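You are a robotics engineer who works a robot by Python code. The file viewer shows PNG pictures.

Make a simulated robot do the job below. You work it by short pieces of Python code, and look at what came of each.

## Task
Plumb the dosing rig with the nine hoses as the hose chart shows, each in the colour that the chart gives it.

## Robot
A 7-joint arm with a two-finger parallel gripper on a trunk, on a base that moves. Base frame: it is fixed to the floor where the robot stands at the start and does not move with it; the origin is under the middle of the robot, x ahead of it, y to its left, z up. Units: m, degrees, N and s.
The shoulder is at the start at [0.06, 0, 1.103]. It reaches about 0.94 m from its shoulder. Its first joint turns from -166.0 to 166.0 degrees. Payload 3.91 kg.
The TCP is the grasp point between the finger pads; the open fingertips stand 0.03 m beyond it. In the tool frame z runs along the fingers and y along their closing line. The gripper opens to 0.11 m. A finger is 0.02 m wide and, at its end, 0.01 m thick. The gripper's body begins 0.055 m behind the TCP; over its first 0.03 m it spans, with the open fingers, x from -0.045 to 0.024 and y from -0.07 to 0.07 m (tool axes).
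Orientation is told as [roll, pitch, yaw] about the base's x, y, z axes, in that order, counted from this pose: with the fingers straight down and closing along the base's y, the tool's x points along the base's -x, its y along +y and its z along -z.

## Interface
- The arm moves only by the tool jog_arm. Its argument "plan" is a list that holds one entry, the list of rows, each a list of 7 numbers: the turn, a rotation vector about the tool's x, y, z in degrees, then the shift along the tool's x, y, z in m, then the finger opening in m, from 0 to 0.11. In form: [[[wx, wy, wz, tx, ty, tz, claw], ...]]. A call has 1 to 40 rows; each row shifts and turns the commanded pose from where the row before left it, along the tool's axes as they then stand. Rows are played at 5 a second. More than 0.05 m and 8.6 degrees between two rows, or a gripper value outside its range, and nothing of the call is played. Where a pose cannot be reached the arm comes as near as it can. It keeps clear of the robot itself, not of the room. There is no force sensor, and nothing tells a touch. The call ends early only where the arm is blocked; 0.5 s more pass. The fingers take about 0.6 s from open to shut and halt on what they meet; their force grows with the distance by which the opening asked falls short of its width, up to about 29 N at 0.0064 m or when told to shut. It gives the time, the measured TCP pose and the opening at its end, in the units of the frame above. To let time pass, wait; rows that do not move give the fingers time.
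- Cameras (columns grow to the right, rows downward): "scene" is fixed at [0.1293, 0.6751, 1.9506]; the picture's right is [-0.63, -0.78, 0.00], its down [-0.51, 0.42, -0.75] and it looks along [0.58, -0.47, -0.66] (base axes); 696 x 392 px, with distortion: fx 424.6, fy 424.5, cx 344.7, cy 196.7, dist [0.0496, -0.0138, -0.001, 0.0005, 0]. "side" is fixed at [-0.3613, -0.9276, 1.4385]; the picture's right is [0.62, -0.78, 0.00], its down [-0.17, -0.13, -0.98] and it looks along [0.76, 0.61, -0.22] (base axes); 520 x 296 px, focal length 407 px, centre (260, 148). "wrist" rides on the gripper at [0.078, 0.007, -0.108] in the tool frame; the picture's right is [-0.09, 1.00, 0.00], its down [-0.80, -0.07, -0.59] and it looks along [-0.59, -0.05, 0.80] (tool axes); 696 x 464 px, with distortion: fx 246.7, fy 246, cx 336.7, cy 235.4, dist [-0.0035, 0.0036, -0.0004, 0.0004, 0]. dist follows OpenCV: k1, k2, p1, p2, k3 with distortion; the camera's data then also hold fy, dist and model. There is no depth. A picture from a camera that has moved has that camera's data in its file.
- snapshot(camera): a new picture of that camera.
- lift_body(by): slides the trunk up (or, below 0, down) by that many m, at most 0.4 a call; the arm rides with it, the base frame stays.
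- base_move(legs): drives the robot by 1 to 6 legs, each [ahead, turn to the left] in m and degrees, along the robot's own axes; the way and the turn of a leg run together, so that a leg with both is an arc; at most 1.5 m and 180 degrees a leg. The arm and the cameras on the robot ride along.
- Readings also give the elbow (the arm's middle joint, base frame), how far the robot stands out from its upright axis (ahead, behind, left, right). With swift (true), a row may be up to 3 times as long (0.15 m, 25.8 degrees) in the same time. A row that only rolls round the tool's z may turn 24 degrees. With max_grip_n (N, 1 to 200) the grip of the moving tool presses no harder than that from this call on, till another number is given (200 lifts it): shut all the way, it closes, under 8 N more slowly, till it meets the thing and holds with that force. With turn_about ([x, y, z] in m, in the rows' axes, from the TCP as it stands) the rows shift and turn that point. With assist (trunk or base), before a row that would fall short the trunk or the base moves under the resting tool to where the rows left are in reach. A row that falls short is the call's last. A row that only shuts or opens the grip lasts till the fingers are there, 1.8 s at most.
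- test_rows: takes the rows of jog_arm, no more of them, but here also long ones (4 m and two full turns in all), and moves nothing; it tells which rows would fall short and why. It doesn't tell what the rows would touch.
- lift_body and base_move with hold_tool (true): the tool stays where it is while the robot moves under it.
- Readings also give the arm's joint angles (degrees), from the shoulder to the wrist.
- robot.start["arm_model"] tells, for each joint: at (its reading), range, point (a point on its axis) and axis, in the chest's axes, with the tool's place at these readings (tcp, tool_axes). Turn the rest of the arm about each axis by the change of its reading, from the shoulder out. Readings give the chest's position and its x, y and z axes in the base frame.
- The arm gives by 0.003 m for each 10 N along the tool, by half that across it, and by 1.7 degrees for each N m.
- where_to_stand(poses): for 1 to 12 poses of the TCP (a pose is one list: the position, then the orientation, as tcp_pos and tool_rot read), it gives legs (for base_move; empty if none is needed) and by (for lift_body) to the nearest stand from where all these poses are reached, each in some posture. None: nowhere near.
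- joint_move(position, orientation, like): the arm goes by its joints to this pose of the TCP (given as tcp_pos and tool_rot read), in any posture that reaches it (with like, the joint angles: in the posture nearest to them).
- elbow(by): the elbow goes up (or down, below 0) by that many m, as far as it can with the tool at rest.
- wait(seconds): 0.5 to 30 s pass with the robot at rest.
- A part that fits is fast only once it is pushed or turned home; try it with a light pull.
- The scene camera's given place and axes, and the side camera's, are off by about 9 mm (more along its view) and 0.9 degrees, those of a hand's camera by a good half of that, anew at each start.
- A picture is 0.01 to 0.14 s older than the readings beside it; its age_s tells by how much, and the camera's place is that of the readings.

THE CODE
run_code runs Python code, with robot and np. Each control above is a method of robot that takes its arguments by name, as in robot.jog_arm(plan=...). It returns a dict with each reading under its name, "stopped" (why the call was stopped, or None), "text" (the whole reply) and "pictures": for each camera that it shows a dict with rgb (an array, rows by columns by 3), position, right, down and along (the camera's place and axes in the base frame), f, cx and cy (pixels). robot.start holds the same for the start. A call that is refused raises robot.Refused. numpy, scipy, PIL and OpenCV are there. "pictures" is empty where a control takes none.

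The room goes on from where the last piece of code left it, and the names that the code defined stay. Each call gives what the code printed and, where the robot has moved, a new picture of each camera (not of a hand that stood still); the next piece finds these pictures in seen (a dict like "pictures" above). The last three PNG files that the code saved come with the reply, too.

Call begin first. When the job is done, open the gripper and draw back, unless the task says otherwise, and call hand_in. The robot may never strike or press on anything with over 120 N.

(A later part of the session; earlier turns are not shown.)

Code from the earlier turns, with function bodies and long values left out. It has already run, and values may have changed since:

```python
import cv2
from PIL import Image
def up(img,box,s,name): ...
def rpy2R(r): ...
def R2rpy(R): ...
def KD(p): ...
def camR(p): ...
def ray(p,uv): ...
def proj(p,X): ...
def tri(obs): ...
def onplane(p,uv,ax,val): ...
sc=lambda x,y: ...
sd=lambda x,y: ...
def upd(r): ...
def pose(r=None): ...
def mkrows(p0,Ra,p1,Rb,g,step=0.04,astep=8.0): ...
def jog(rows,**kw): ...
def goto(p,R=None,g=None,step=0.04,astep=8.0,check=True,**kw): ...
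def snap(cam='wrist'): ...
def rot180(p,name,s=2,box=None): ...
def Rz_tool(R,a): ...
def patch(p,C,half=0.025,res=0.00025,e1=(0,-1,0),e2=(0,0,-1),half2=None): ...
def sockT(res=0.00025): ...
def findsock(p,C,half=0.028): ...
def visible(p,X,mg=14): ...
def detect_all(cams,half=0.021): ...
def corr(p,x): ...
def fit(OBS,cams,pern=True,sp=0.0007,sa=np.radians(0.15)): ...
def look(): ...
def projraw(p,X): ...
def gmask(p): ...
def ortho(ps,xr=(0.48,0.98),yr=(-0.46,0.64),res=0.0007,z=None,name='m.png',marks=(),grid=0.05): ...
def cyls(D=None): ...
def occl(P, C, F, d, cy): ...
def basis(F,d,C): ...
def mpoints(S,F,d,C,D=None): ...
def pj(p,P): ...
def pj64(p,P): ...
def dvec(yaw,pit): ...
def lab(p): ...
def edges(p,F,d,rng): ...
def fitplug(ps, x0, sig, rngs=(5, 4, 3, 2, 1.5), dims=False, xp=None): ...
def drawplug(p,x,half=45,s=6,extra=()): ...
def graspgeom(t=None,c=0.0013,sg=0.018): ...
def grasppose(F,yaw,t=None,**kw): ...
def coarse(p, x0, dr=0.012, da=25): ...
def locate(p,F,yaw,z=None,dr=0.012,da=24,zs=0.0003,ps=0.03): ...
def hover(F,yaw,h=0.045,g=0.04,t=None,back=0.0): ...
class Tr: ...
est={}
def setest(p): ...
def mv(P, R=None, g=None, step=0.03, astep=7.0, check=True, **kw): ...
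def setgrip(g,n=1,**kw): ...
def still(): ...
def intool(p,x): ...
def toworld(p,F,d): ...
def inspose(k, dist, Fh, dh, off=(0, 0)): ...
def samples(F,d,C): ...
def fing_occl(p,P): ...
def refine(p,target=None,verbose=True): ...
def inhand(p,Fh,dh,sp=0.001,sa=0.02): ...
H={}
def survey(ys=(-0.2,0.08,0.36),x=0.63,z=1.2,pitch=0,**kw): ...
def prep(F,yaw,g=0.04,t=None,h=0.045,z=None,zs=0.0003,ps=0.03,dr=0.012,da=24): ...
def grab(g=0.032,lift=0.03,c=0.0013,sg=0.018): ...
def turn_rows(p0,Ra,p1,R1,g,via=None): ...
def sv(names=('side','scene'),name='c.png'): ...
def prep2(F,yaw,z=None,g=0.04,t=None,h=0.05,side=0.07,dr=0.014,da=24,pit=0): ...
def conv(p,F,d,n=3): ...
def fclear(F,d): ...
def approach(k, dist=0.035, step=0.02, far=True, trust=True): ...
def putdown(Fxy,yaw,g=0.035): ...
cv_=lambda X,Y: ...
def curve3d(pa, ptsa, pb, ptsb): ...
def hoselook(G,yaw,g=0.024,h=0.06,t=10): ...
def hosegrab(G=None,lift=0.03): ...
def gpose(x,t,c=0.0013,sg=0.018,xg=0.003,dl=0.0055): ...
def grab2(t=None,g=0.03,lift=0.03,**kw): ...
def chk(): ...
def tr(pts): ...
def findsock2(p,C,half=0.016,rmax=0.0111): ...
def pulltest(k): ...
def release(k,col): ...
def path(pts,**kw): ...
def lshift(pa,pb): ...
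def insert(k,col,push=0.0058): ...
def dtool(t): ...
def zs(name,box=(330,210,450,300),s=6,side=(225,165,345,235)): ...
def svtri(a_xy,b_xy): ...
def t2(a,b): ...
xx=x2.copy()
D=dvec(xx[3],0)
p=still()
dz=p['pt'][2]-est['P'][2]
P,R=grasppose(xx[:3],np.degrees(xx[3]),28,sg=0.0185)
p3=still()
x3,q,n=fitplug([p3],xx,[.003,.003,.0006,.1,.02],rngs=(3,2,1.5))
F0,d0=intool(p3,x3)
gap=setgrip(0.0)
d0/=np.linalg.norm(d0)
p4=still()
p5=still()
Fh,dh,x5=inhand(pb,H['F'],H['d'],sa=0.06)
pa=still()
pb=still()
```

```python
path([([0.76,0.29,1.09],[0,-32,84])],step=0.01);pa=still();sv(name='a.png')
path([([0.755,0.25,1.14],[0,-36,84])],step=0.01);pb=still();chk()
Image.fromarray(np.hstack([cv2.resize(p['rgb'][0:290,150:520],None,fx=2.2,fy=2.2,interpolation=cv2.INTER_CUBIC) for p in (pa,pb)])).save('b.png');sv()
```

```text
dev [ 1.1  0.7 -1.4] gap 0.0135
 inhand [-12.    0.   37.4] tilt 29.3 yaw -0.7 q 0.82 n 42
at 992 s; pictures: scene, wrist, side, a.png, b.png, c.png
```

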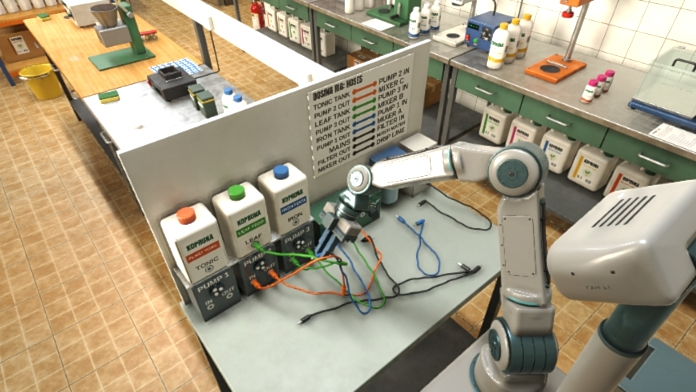

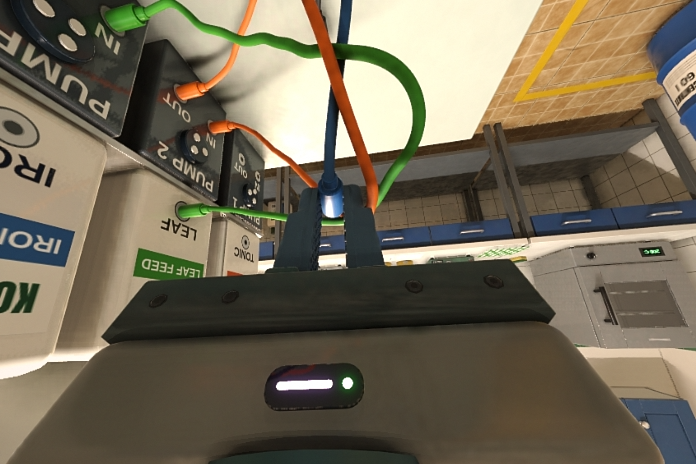

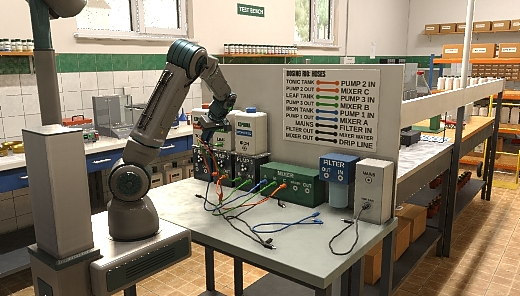

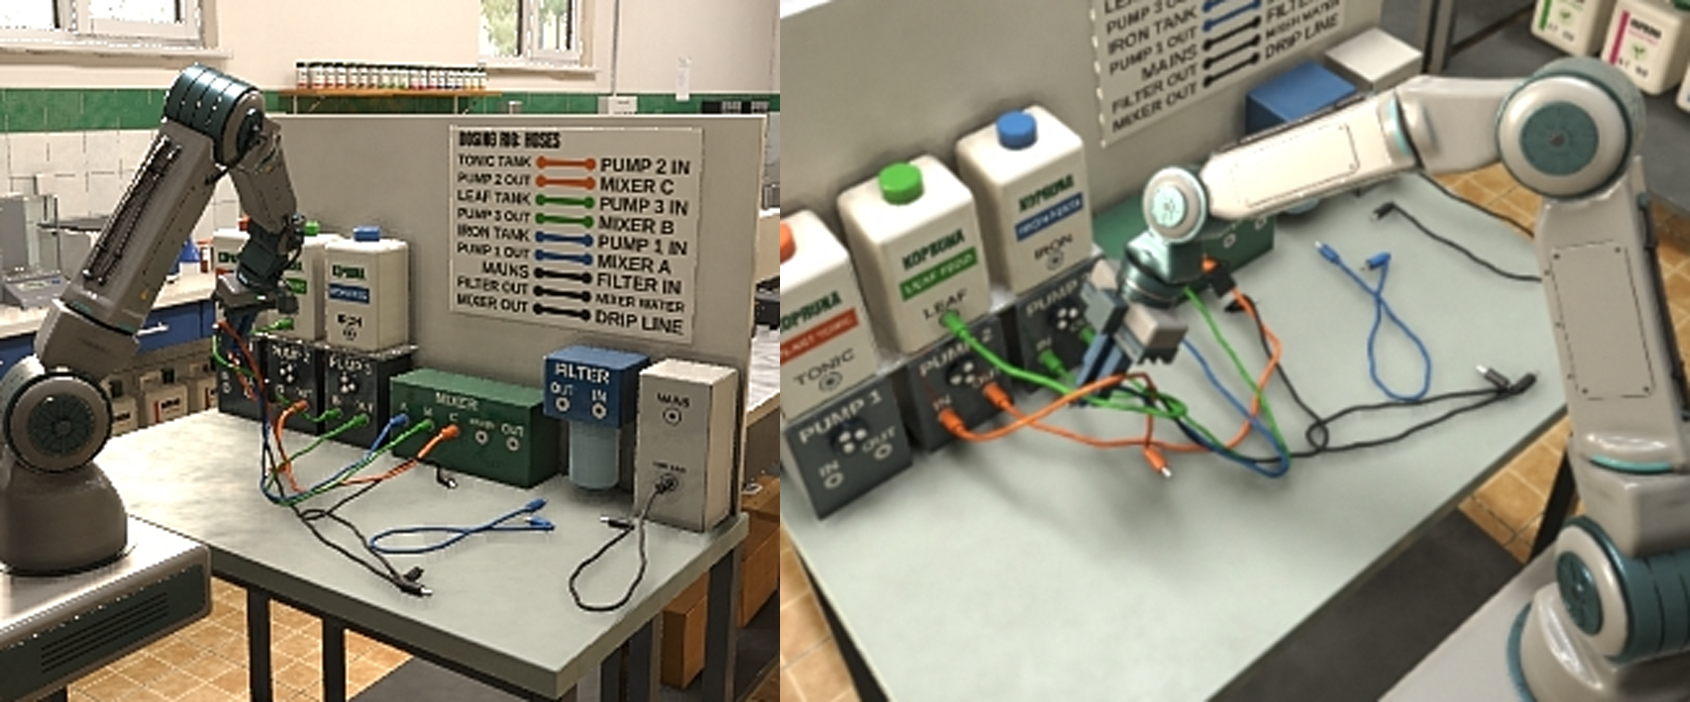

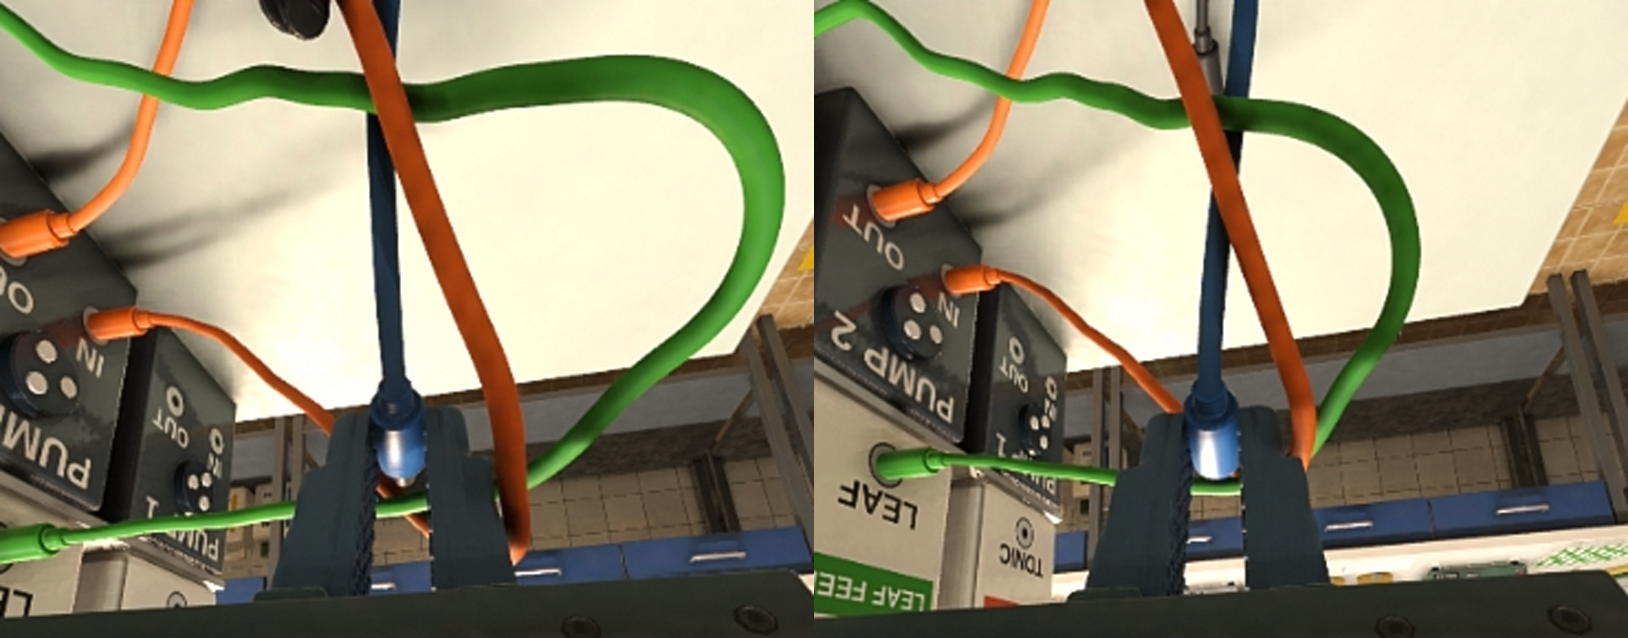

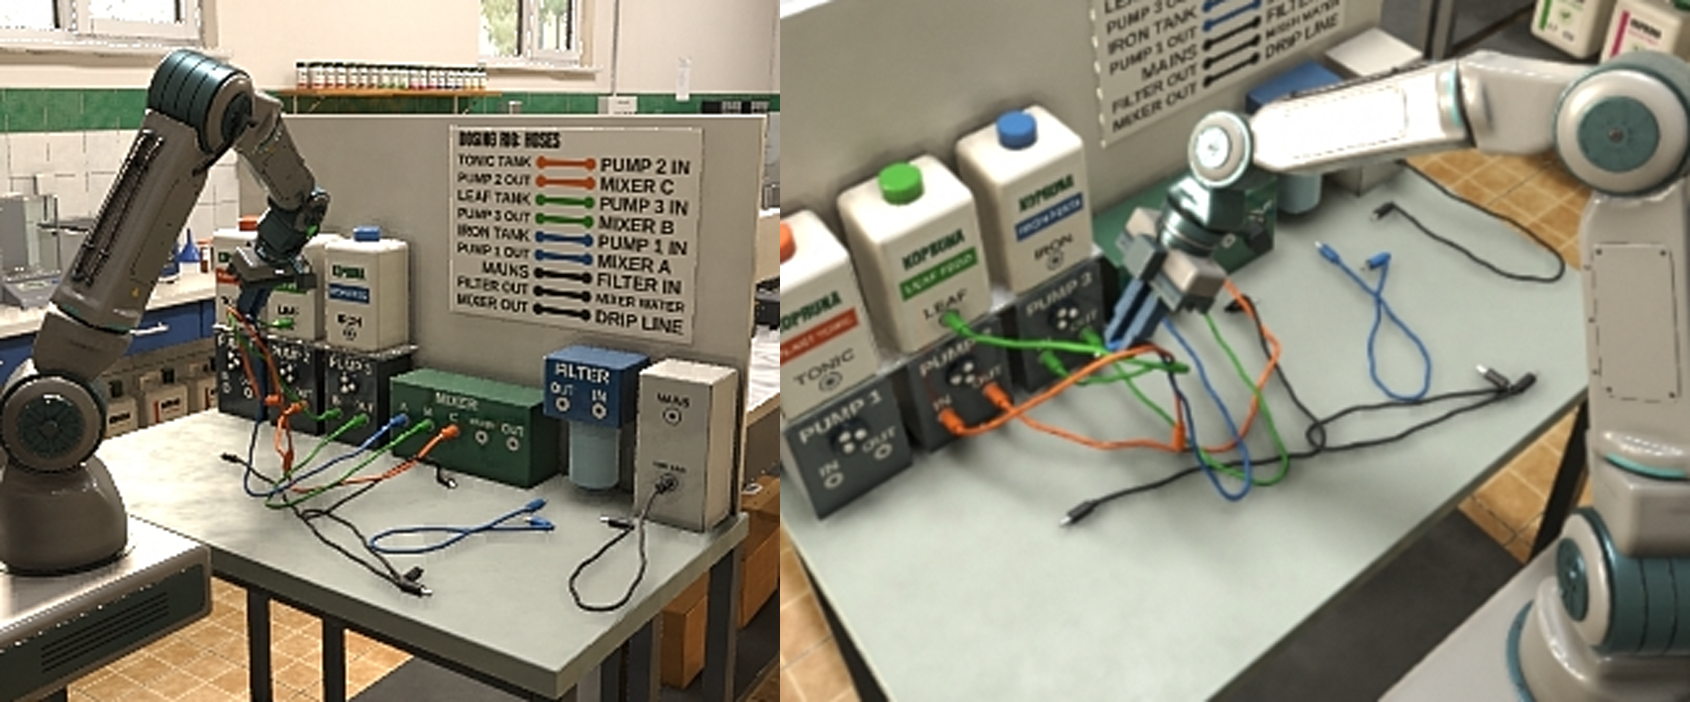

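```python
path([([0.755,0.25,1.19],[0,-36,84])],step=0.01);pa=still();sv(name='a.png')
path([([0.755,0.26,1.24],[0,-36,84])],step=0.01);pb=still();chk()
Image.fromarray(np.hstack([cv2.resize(p['rgb'][0:290,150:520],None,fx=2.2,fy=2.2,interpolation=cv2.INTER_CUBIC) for p in (pa,pb)])).save('b.png');sv()
```

```text
dev [-1.  -0.6 -1.1] gap 0.0135
 inhand [-12.3  -0.   37.5] tilt 28.2 yaw -0.4 q 0.69 n 45
at 1000 s; pictures: scene, wrist, side, a.png, b.png, c.png
```

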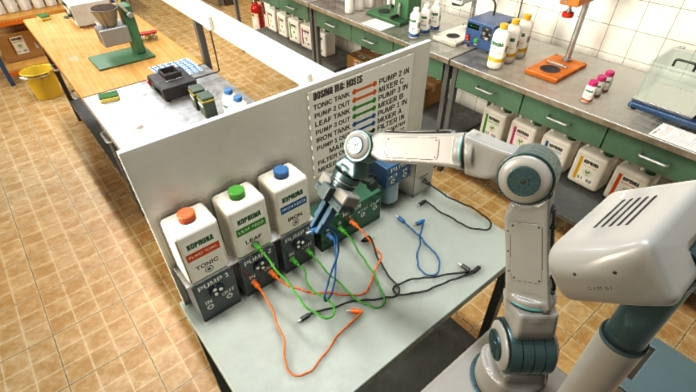

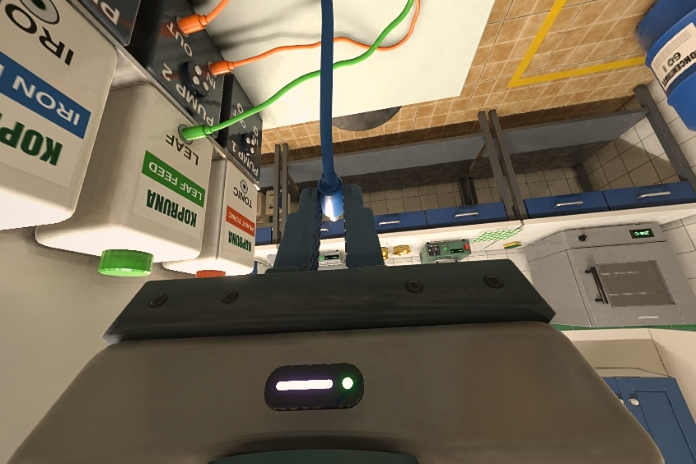

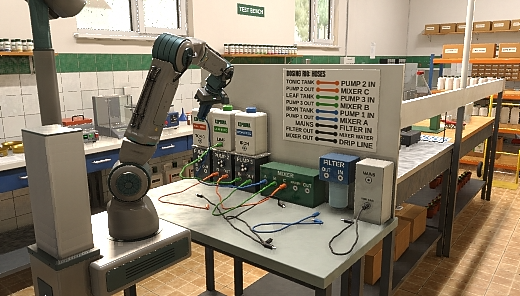

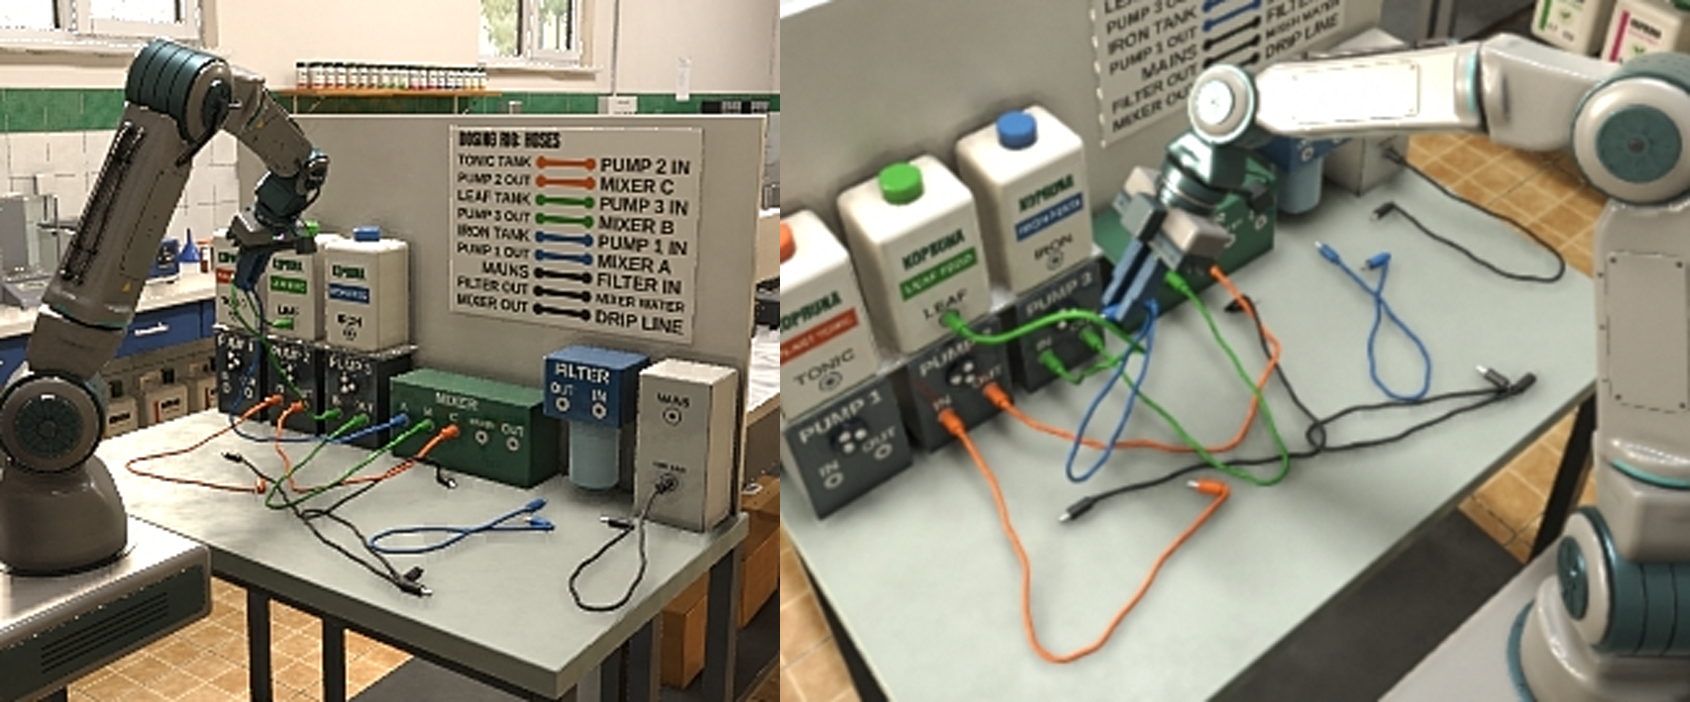

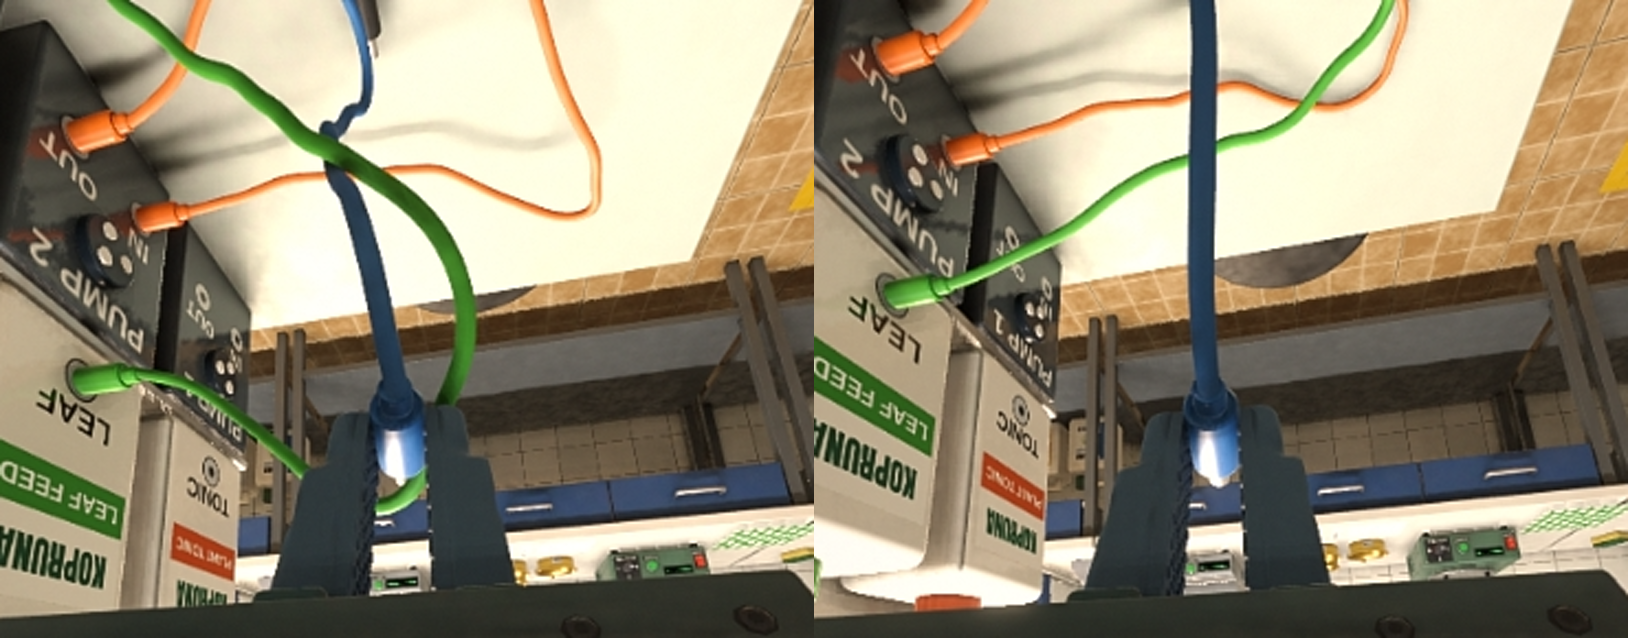

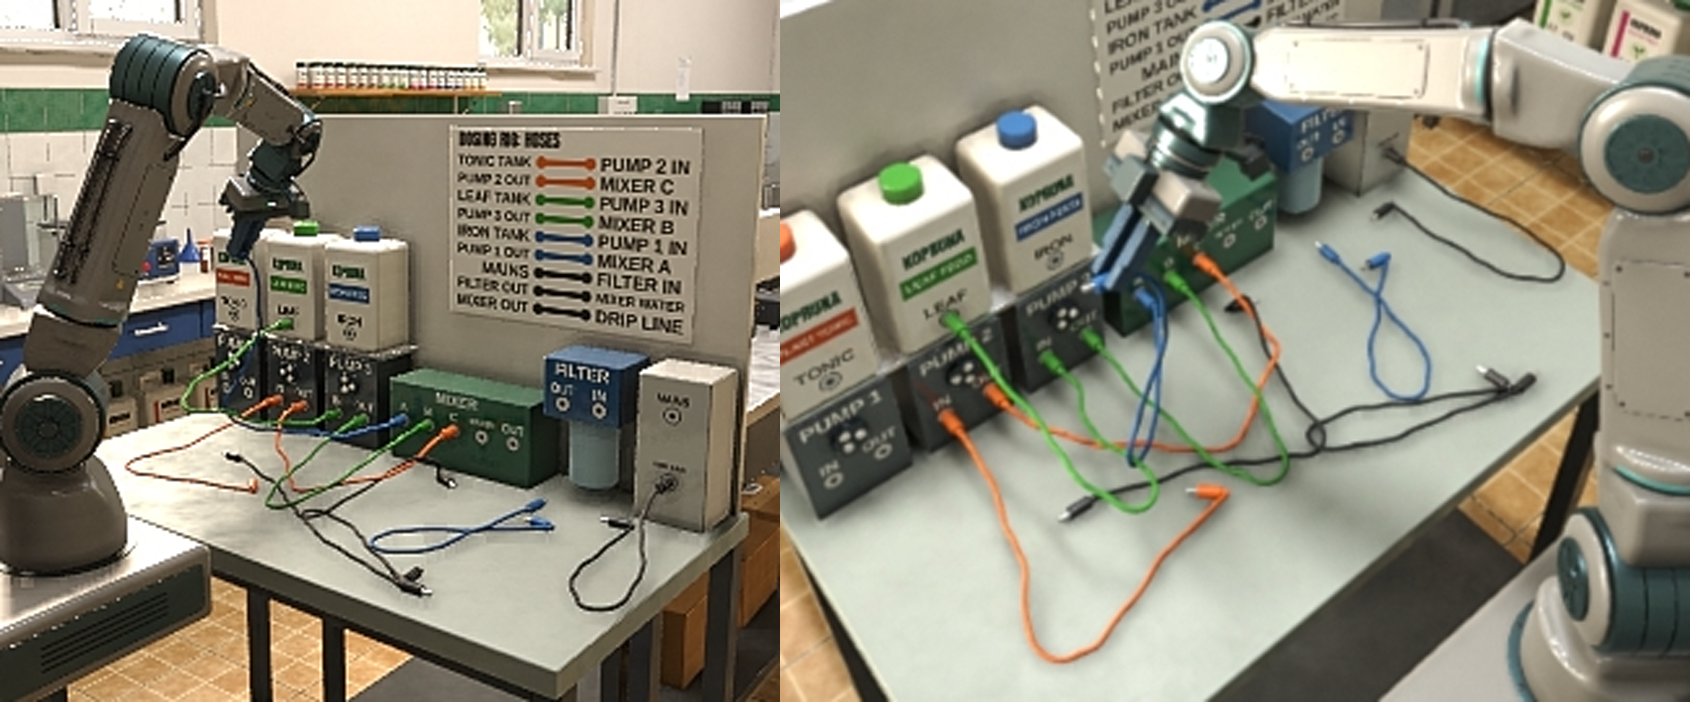

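```python
H['F']=np.array([-0.0122,0.0001,0.0374]);H['d']=dtool(28.5);print(H['F0'],H['d0'])
pts=[([0.74,0.38,1.17],[0,-32,65]),([0.75,0.47,1.07],[0,-28,35]),([0.81,0.475,0.99],[0,-28,5])]
t=tr(pts+[inspose('p1out',0.06,H['F'],H['d']),inspose('p1out',-0.007,H['F'],H['d'])]);print(t)
if 'every row' in t:
    path(pts[:2],step=0.02);sv(name='a.png');path(pts[2:],step=0.02);chk();sv()
```

```text
[-0.0131  0.0002  0.037 ] [-0.8546  0.      0.5192]
every row is in reach
dev [-0.3 -0.2 -0.4] gap 0.0135
 inhand [-12.    0.2  37.7] tilt 28.3 yaw -0.4 q 0.86 n 42
at 1007 s; pictures: scene, wrist, side, a.png, c.png
```

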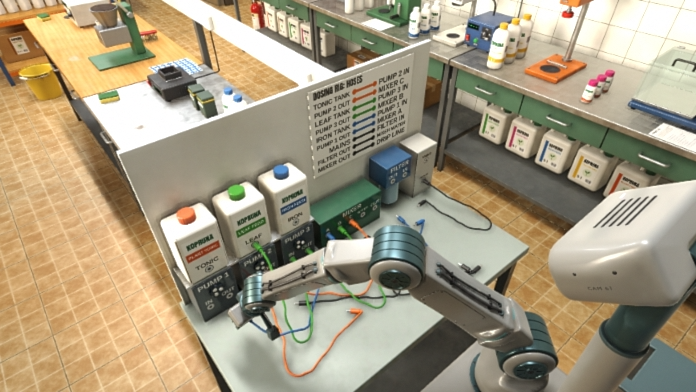

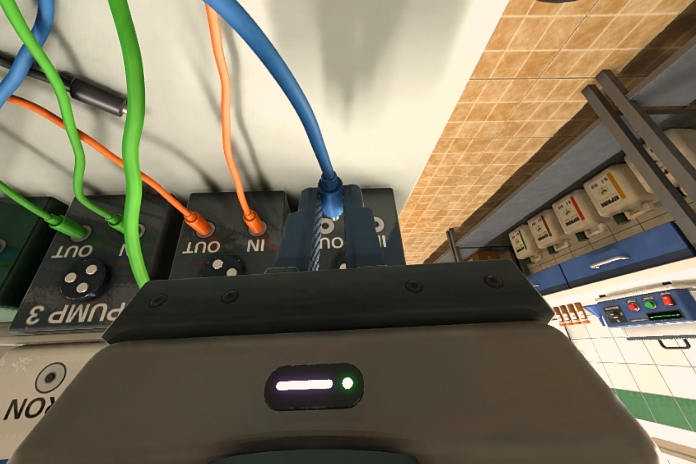

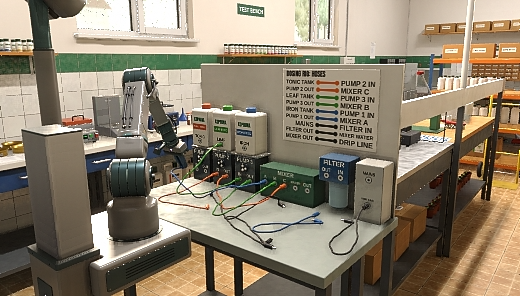

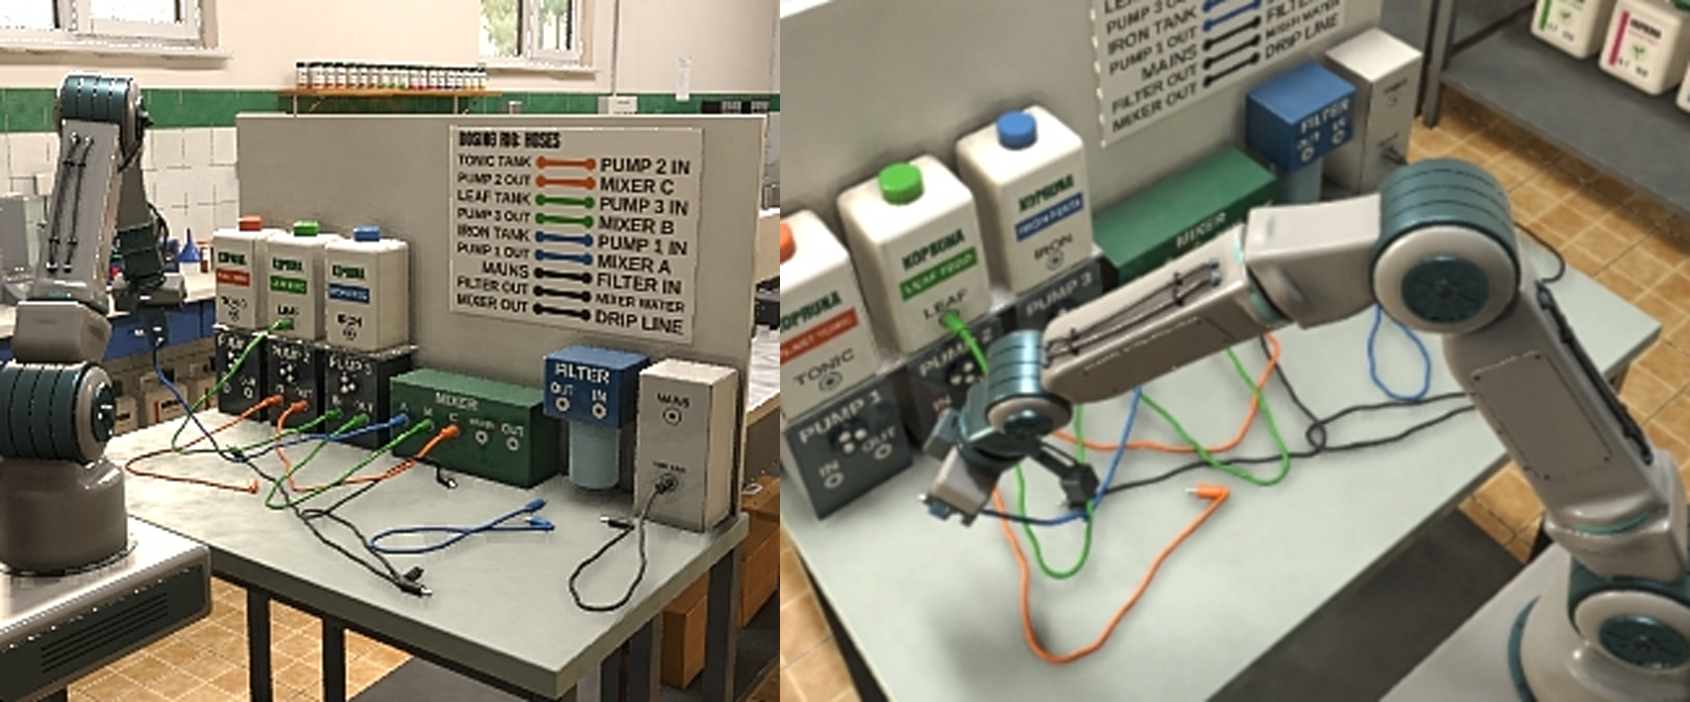

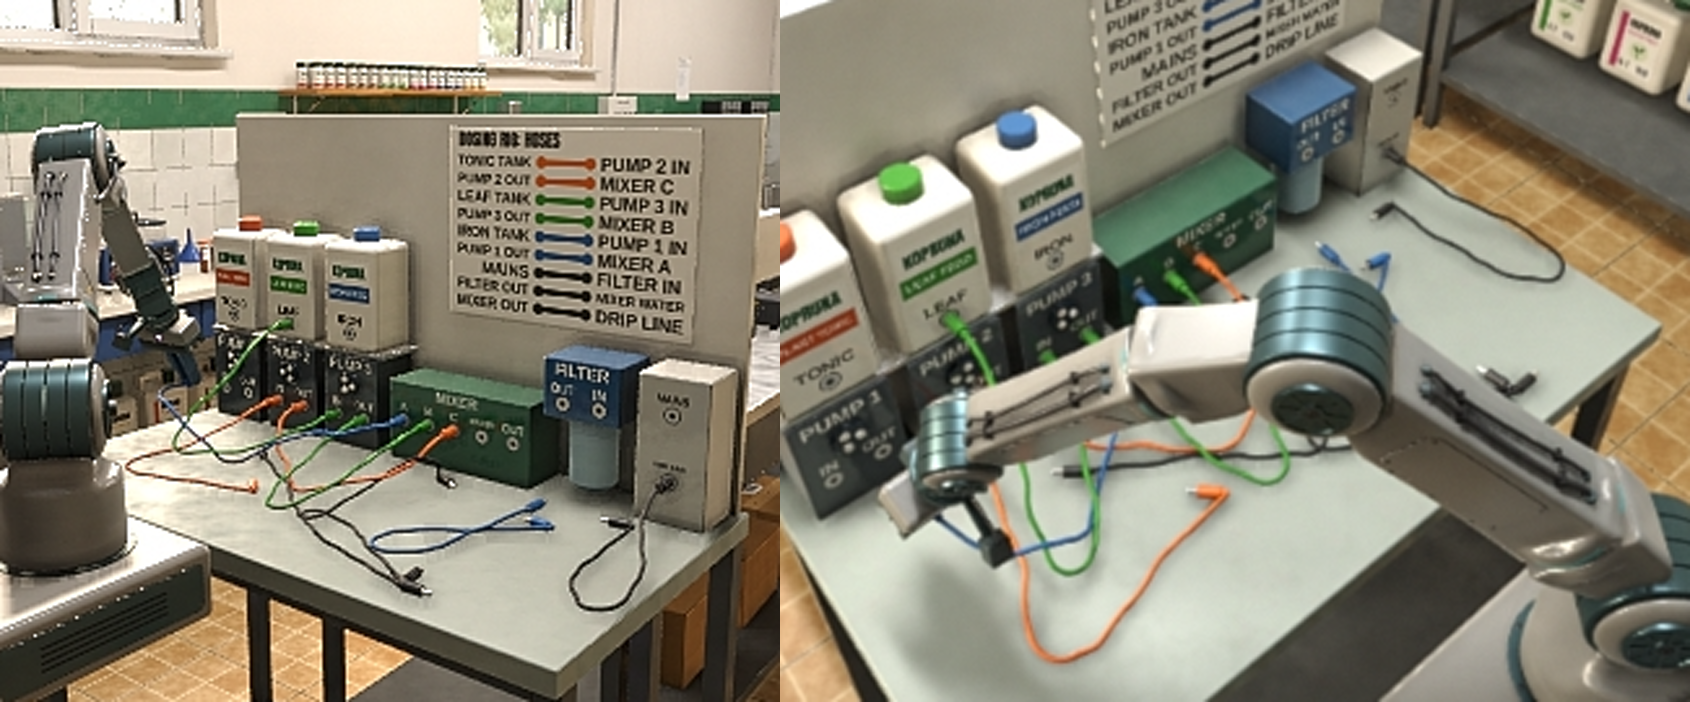

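```python
H['F0']=np.array([-0.0124,0.0002,0.0372])
approach('p1out');sv()
```

```text
conv [-12.4   0.2  38.2] tilt 27.9 yaw -0.5 q 0.74 n 42 clear 5.9
 refine [-0.  -0.5 -1. ] [ 0.01  0.03 -0.04] [('p1in', 0.04), ('p1out', 0.05)]
 conv [-10.2   0.4  35. ] tilt 30.6 yaw 0.3 q 0.68 n 40 clear 2.7
 use [-11.6   0.2  37.2] F0 [-12.4   0.2  37.2]
at 1014 s; pictures: scene, wrist, side, b.png, c.png
```

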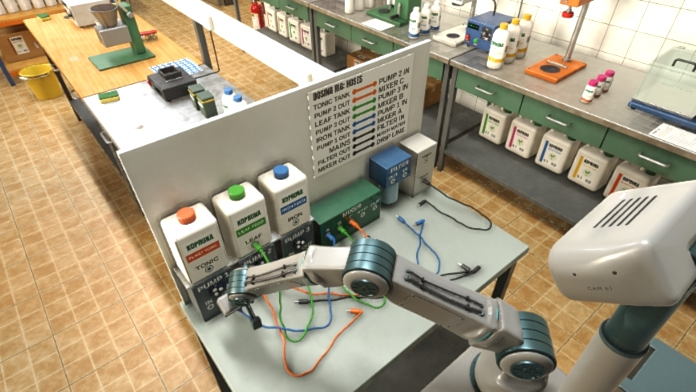

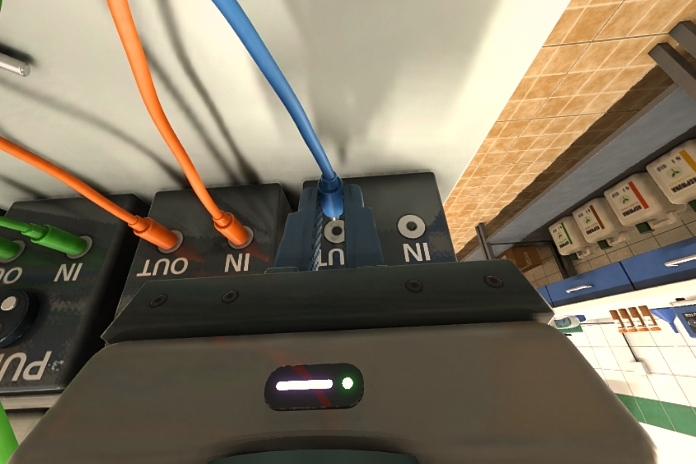

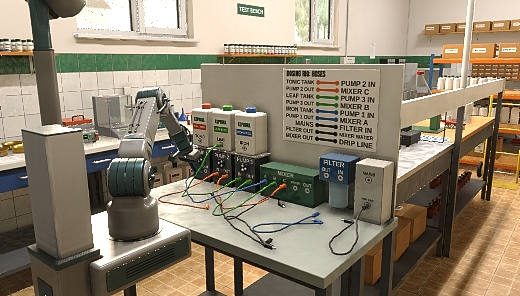

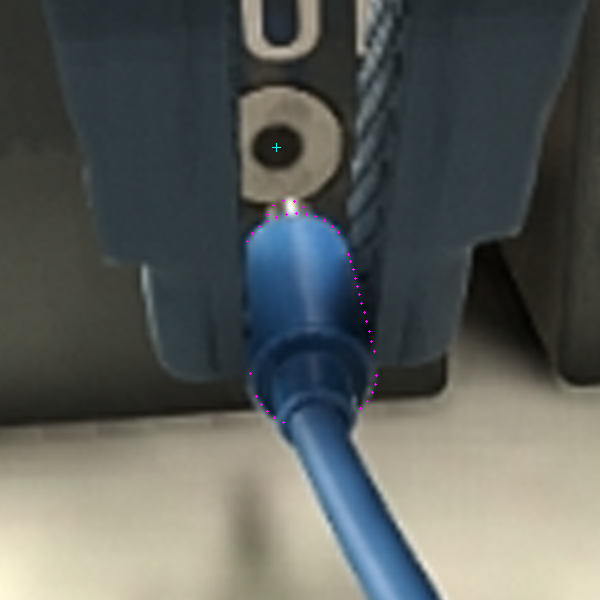

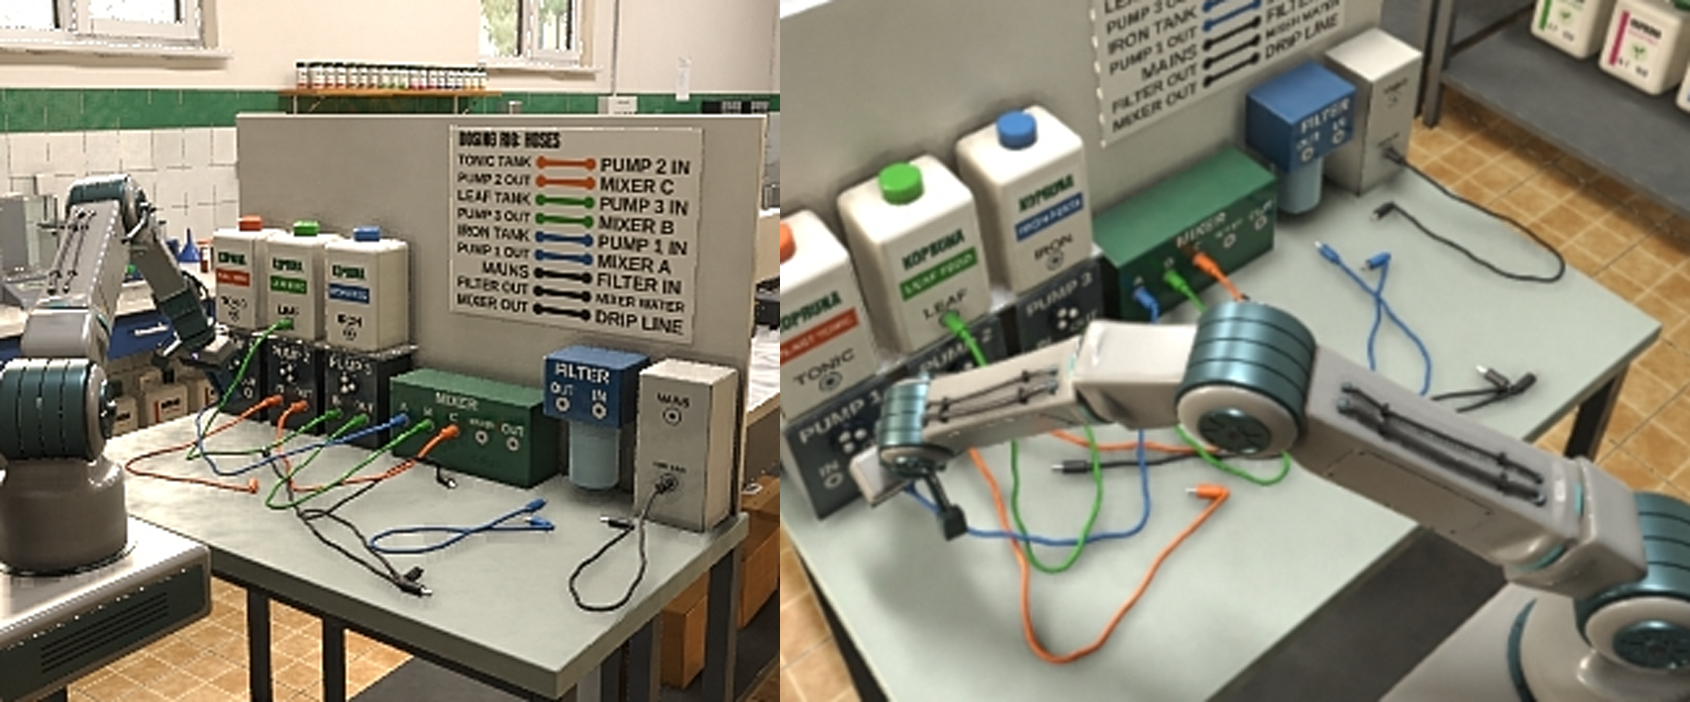

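```python
H['F1']=np.array([-0.0119,0.0002,0.0374]);H['d1']=dtool(28.8)
ok=insert('p1out','blue')
```

```text
refine [-0.2  0.4 -1.1] [ 0.02  0.03 -0.01] [('p1in', 0.03), ('p1out', 0.05)]
 inhand [-11.8   0.2  37.4] tilt 28.5 yaw 0.4 q 0.67 n 45
  cmd 6.0 face [-7.5  0.1  0.1] [0.4 0.4] q 0.59 [ 0.1 -0.   0. ]
  cmd -5.8 face [1.  0.1 0.1] [-0.2  1.2] q 0.60 [ 0.1  0.  -0.1]
  cmd 2.4 face [ 0.7 -0.1  0.2] [0.5 0.8] q 0.56 [ 0.1 -0.   0. ]
  label shift (np.float64(-0.25), np.float64(-0.25), 0.9845213294029236)
  released: face [ 0.  -0.2  0.1] [-0.9 -0.5] q 0.73
insert p1out True
at 1024 s; pictures: scene, wrist, side, c.png
```

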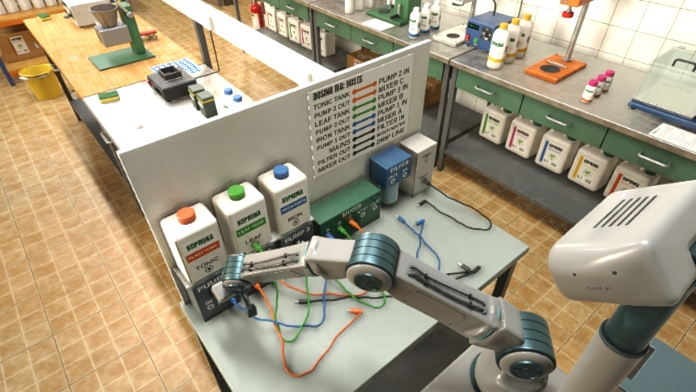

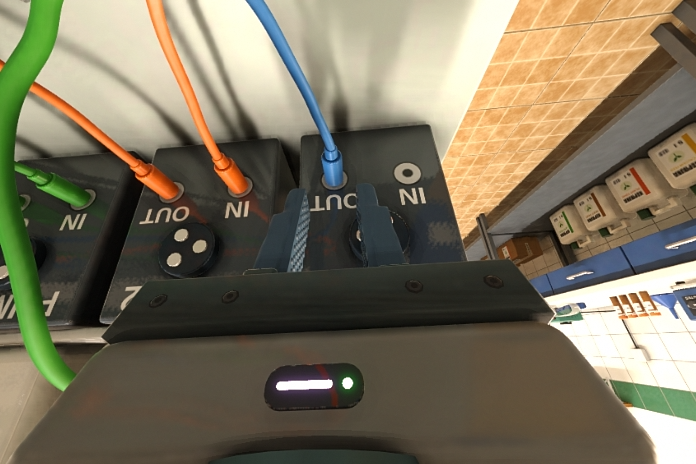

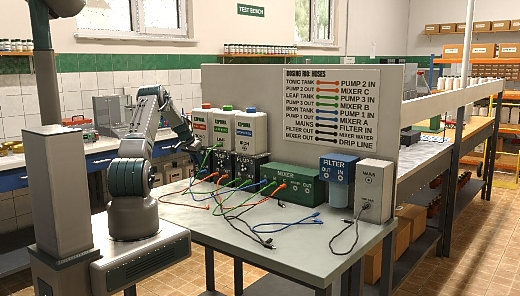

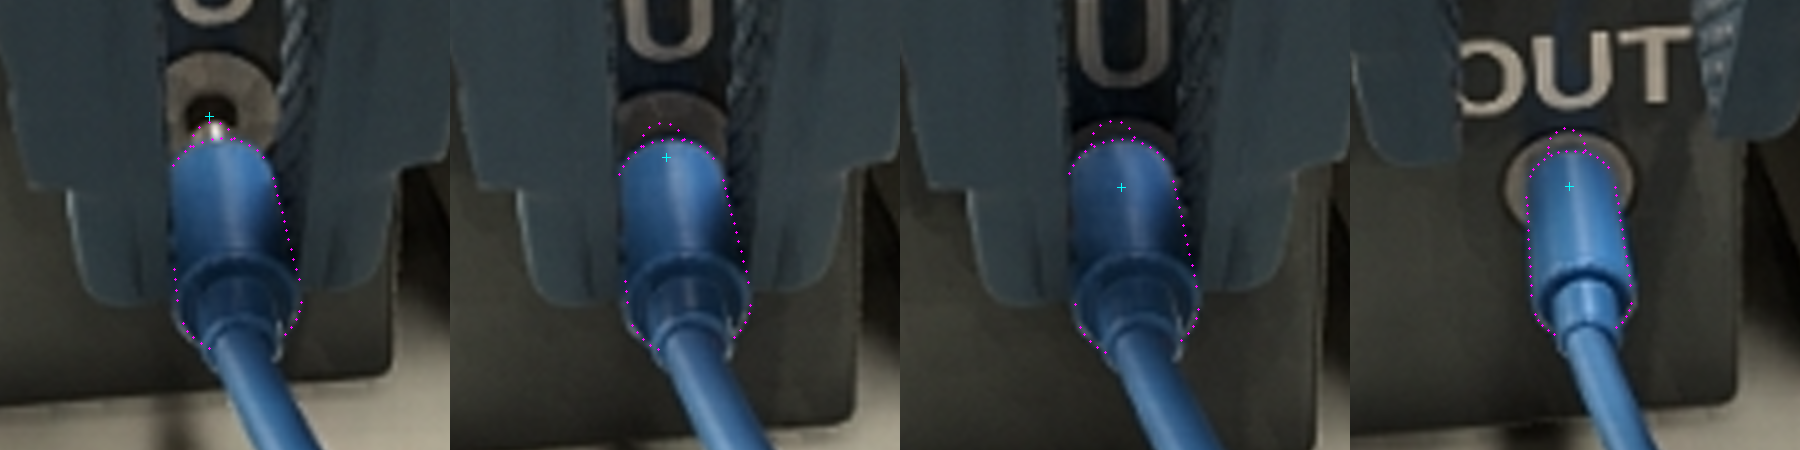

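```python
mv([0.80,0.48,1.05],step=0.025);mv([0.74,0.46,1.17],[0,-10,0],step=0.03)
ps=survey(x=0.66)
```

```text
pose err [0.001  0.0005 0.0028] 0.22360677504513013
at 1034 s; pictures: scene, wrist, side, m.png
```

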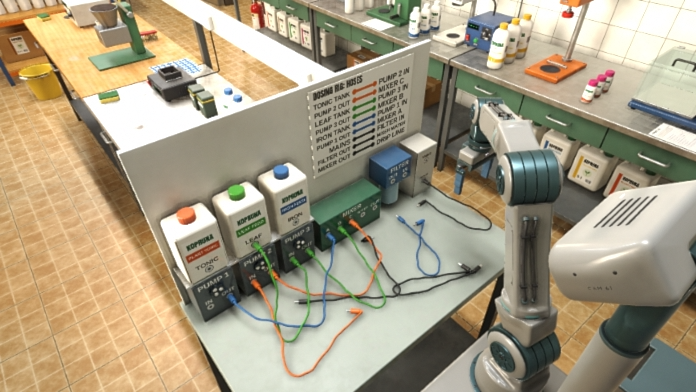

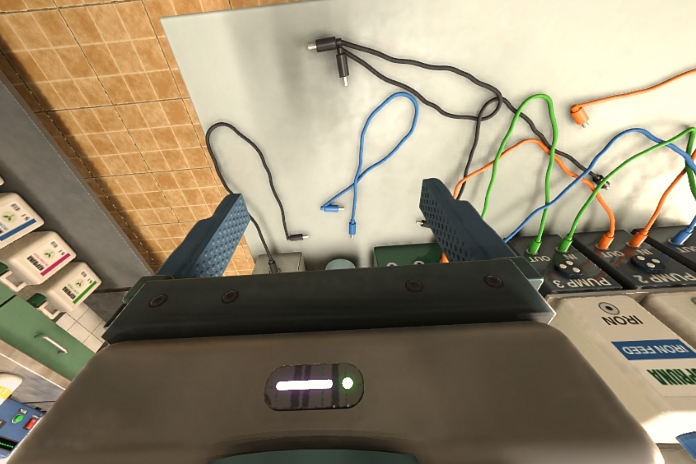

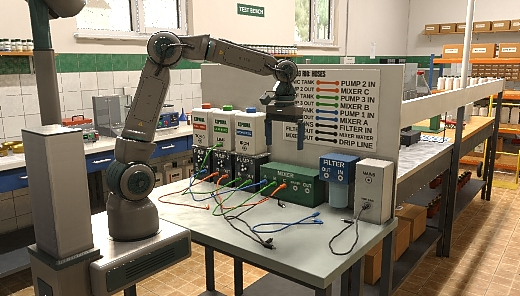

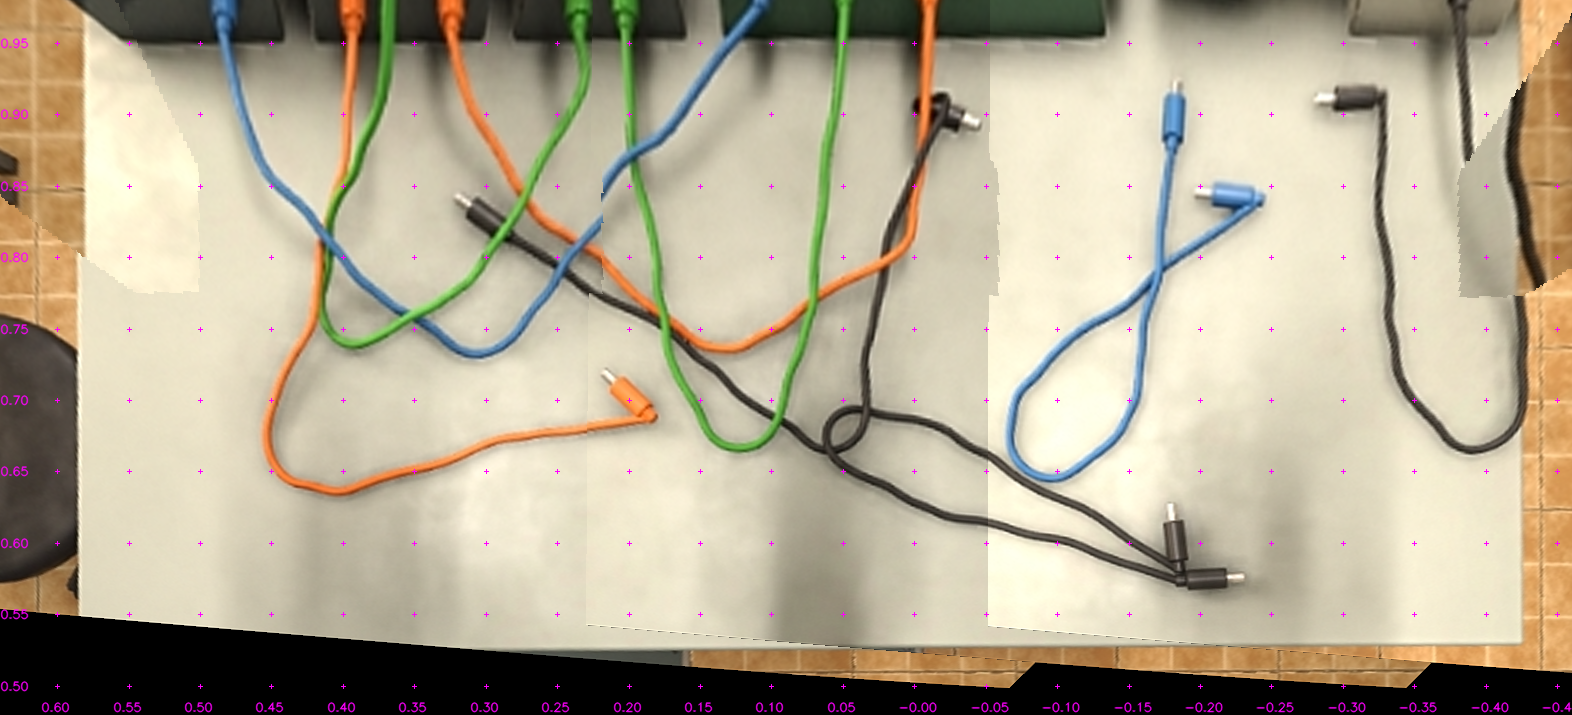

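```python
goto([0.80,-0.18,1.08],[0,-20,0],g=0.04)
q=prep([0.912,-0.181],-2,ps=0.08)
if q>0.6:
    ok=grab();print(ok)
```

```text
plug [ 0.9095 -0.1819  0.8683] [-4.0476  0.0083] q 0.96 n 58 [20.7, 44.9, -9.0, 91.9, 46.5, 24.0, -63.8]
 before closing [-13.1  -0.3  36.3] [-0.8872  0.0039  0.4613] q 0.96
 inhand [-13.6   0.6  36. ] tilt 27.2 yaw 0.5 q 0.82 n 41
 gap 0.0134 0.0134
True
at 1043 s; pictures: scene, wrist, side, a.png, b.png
```

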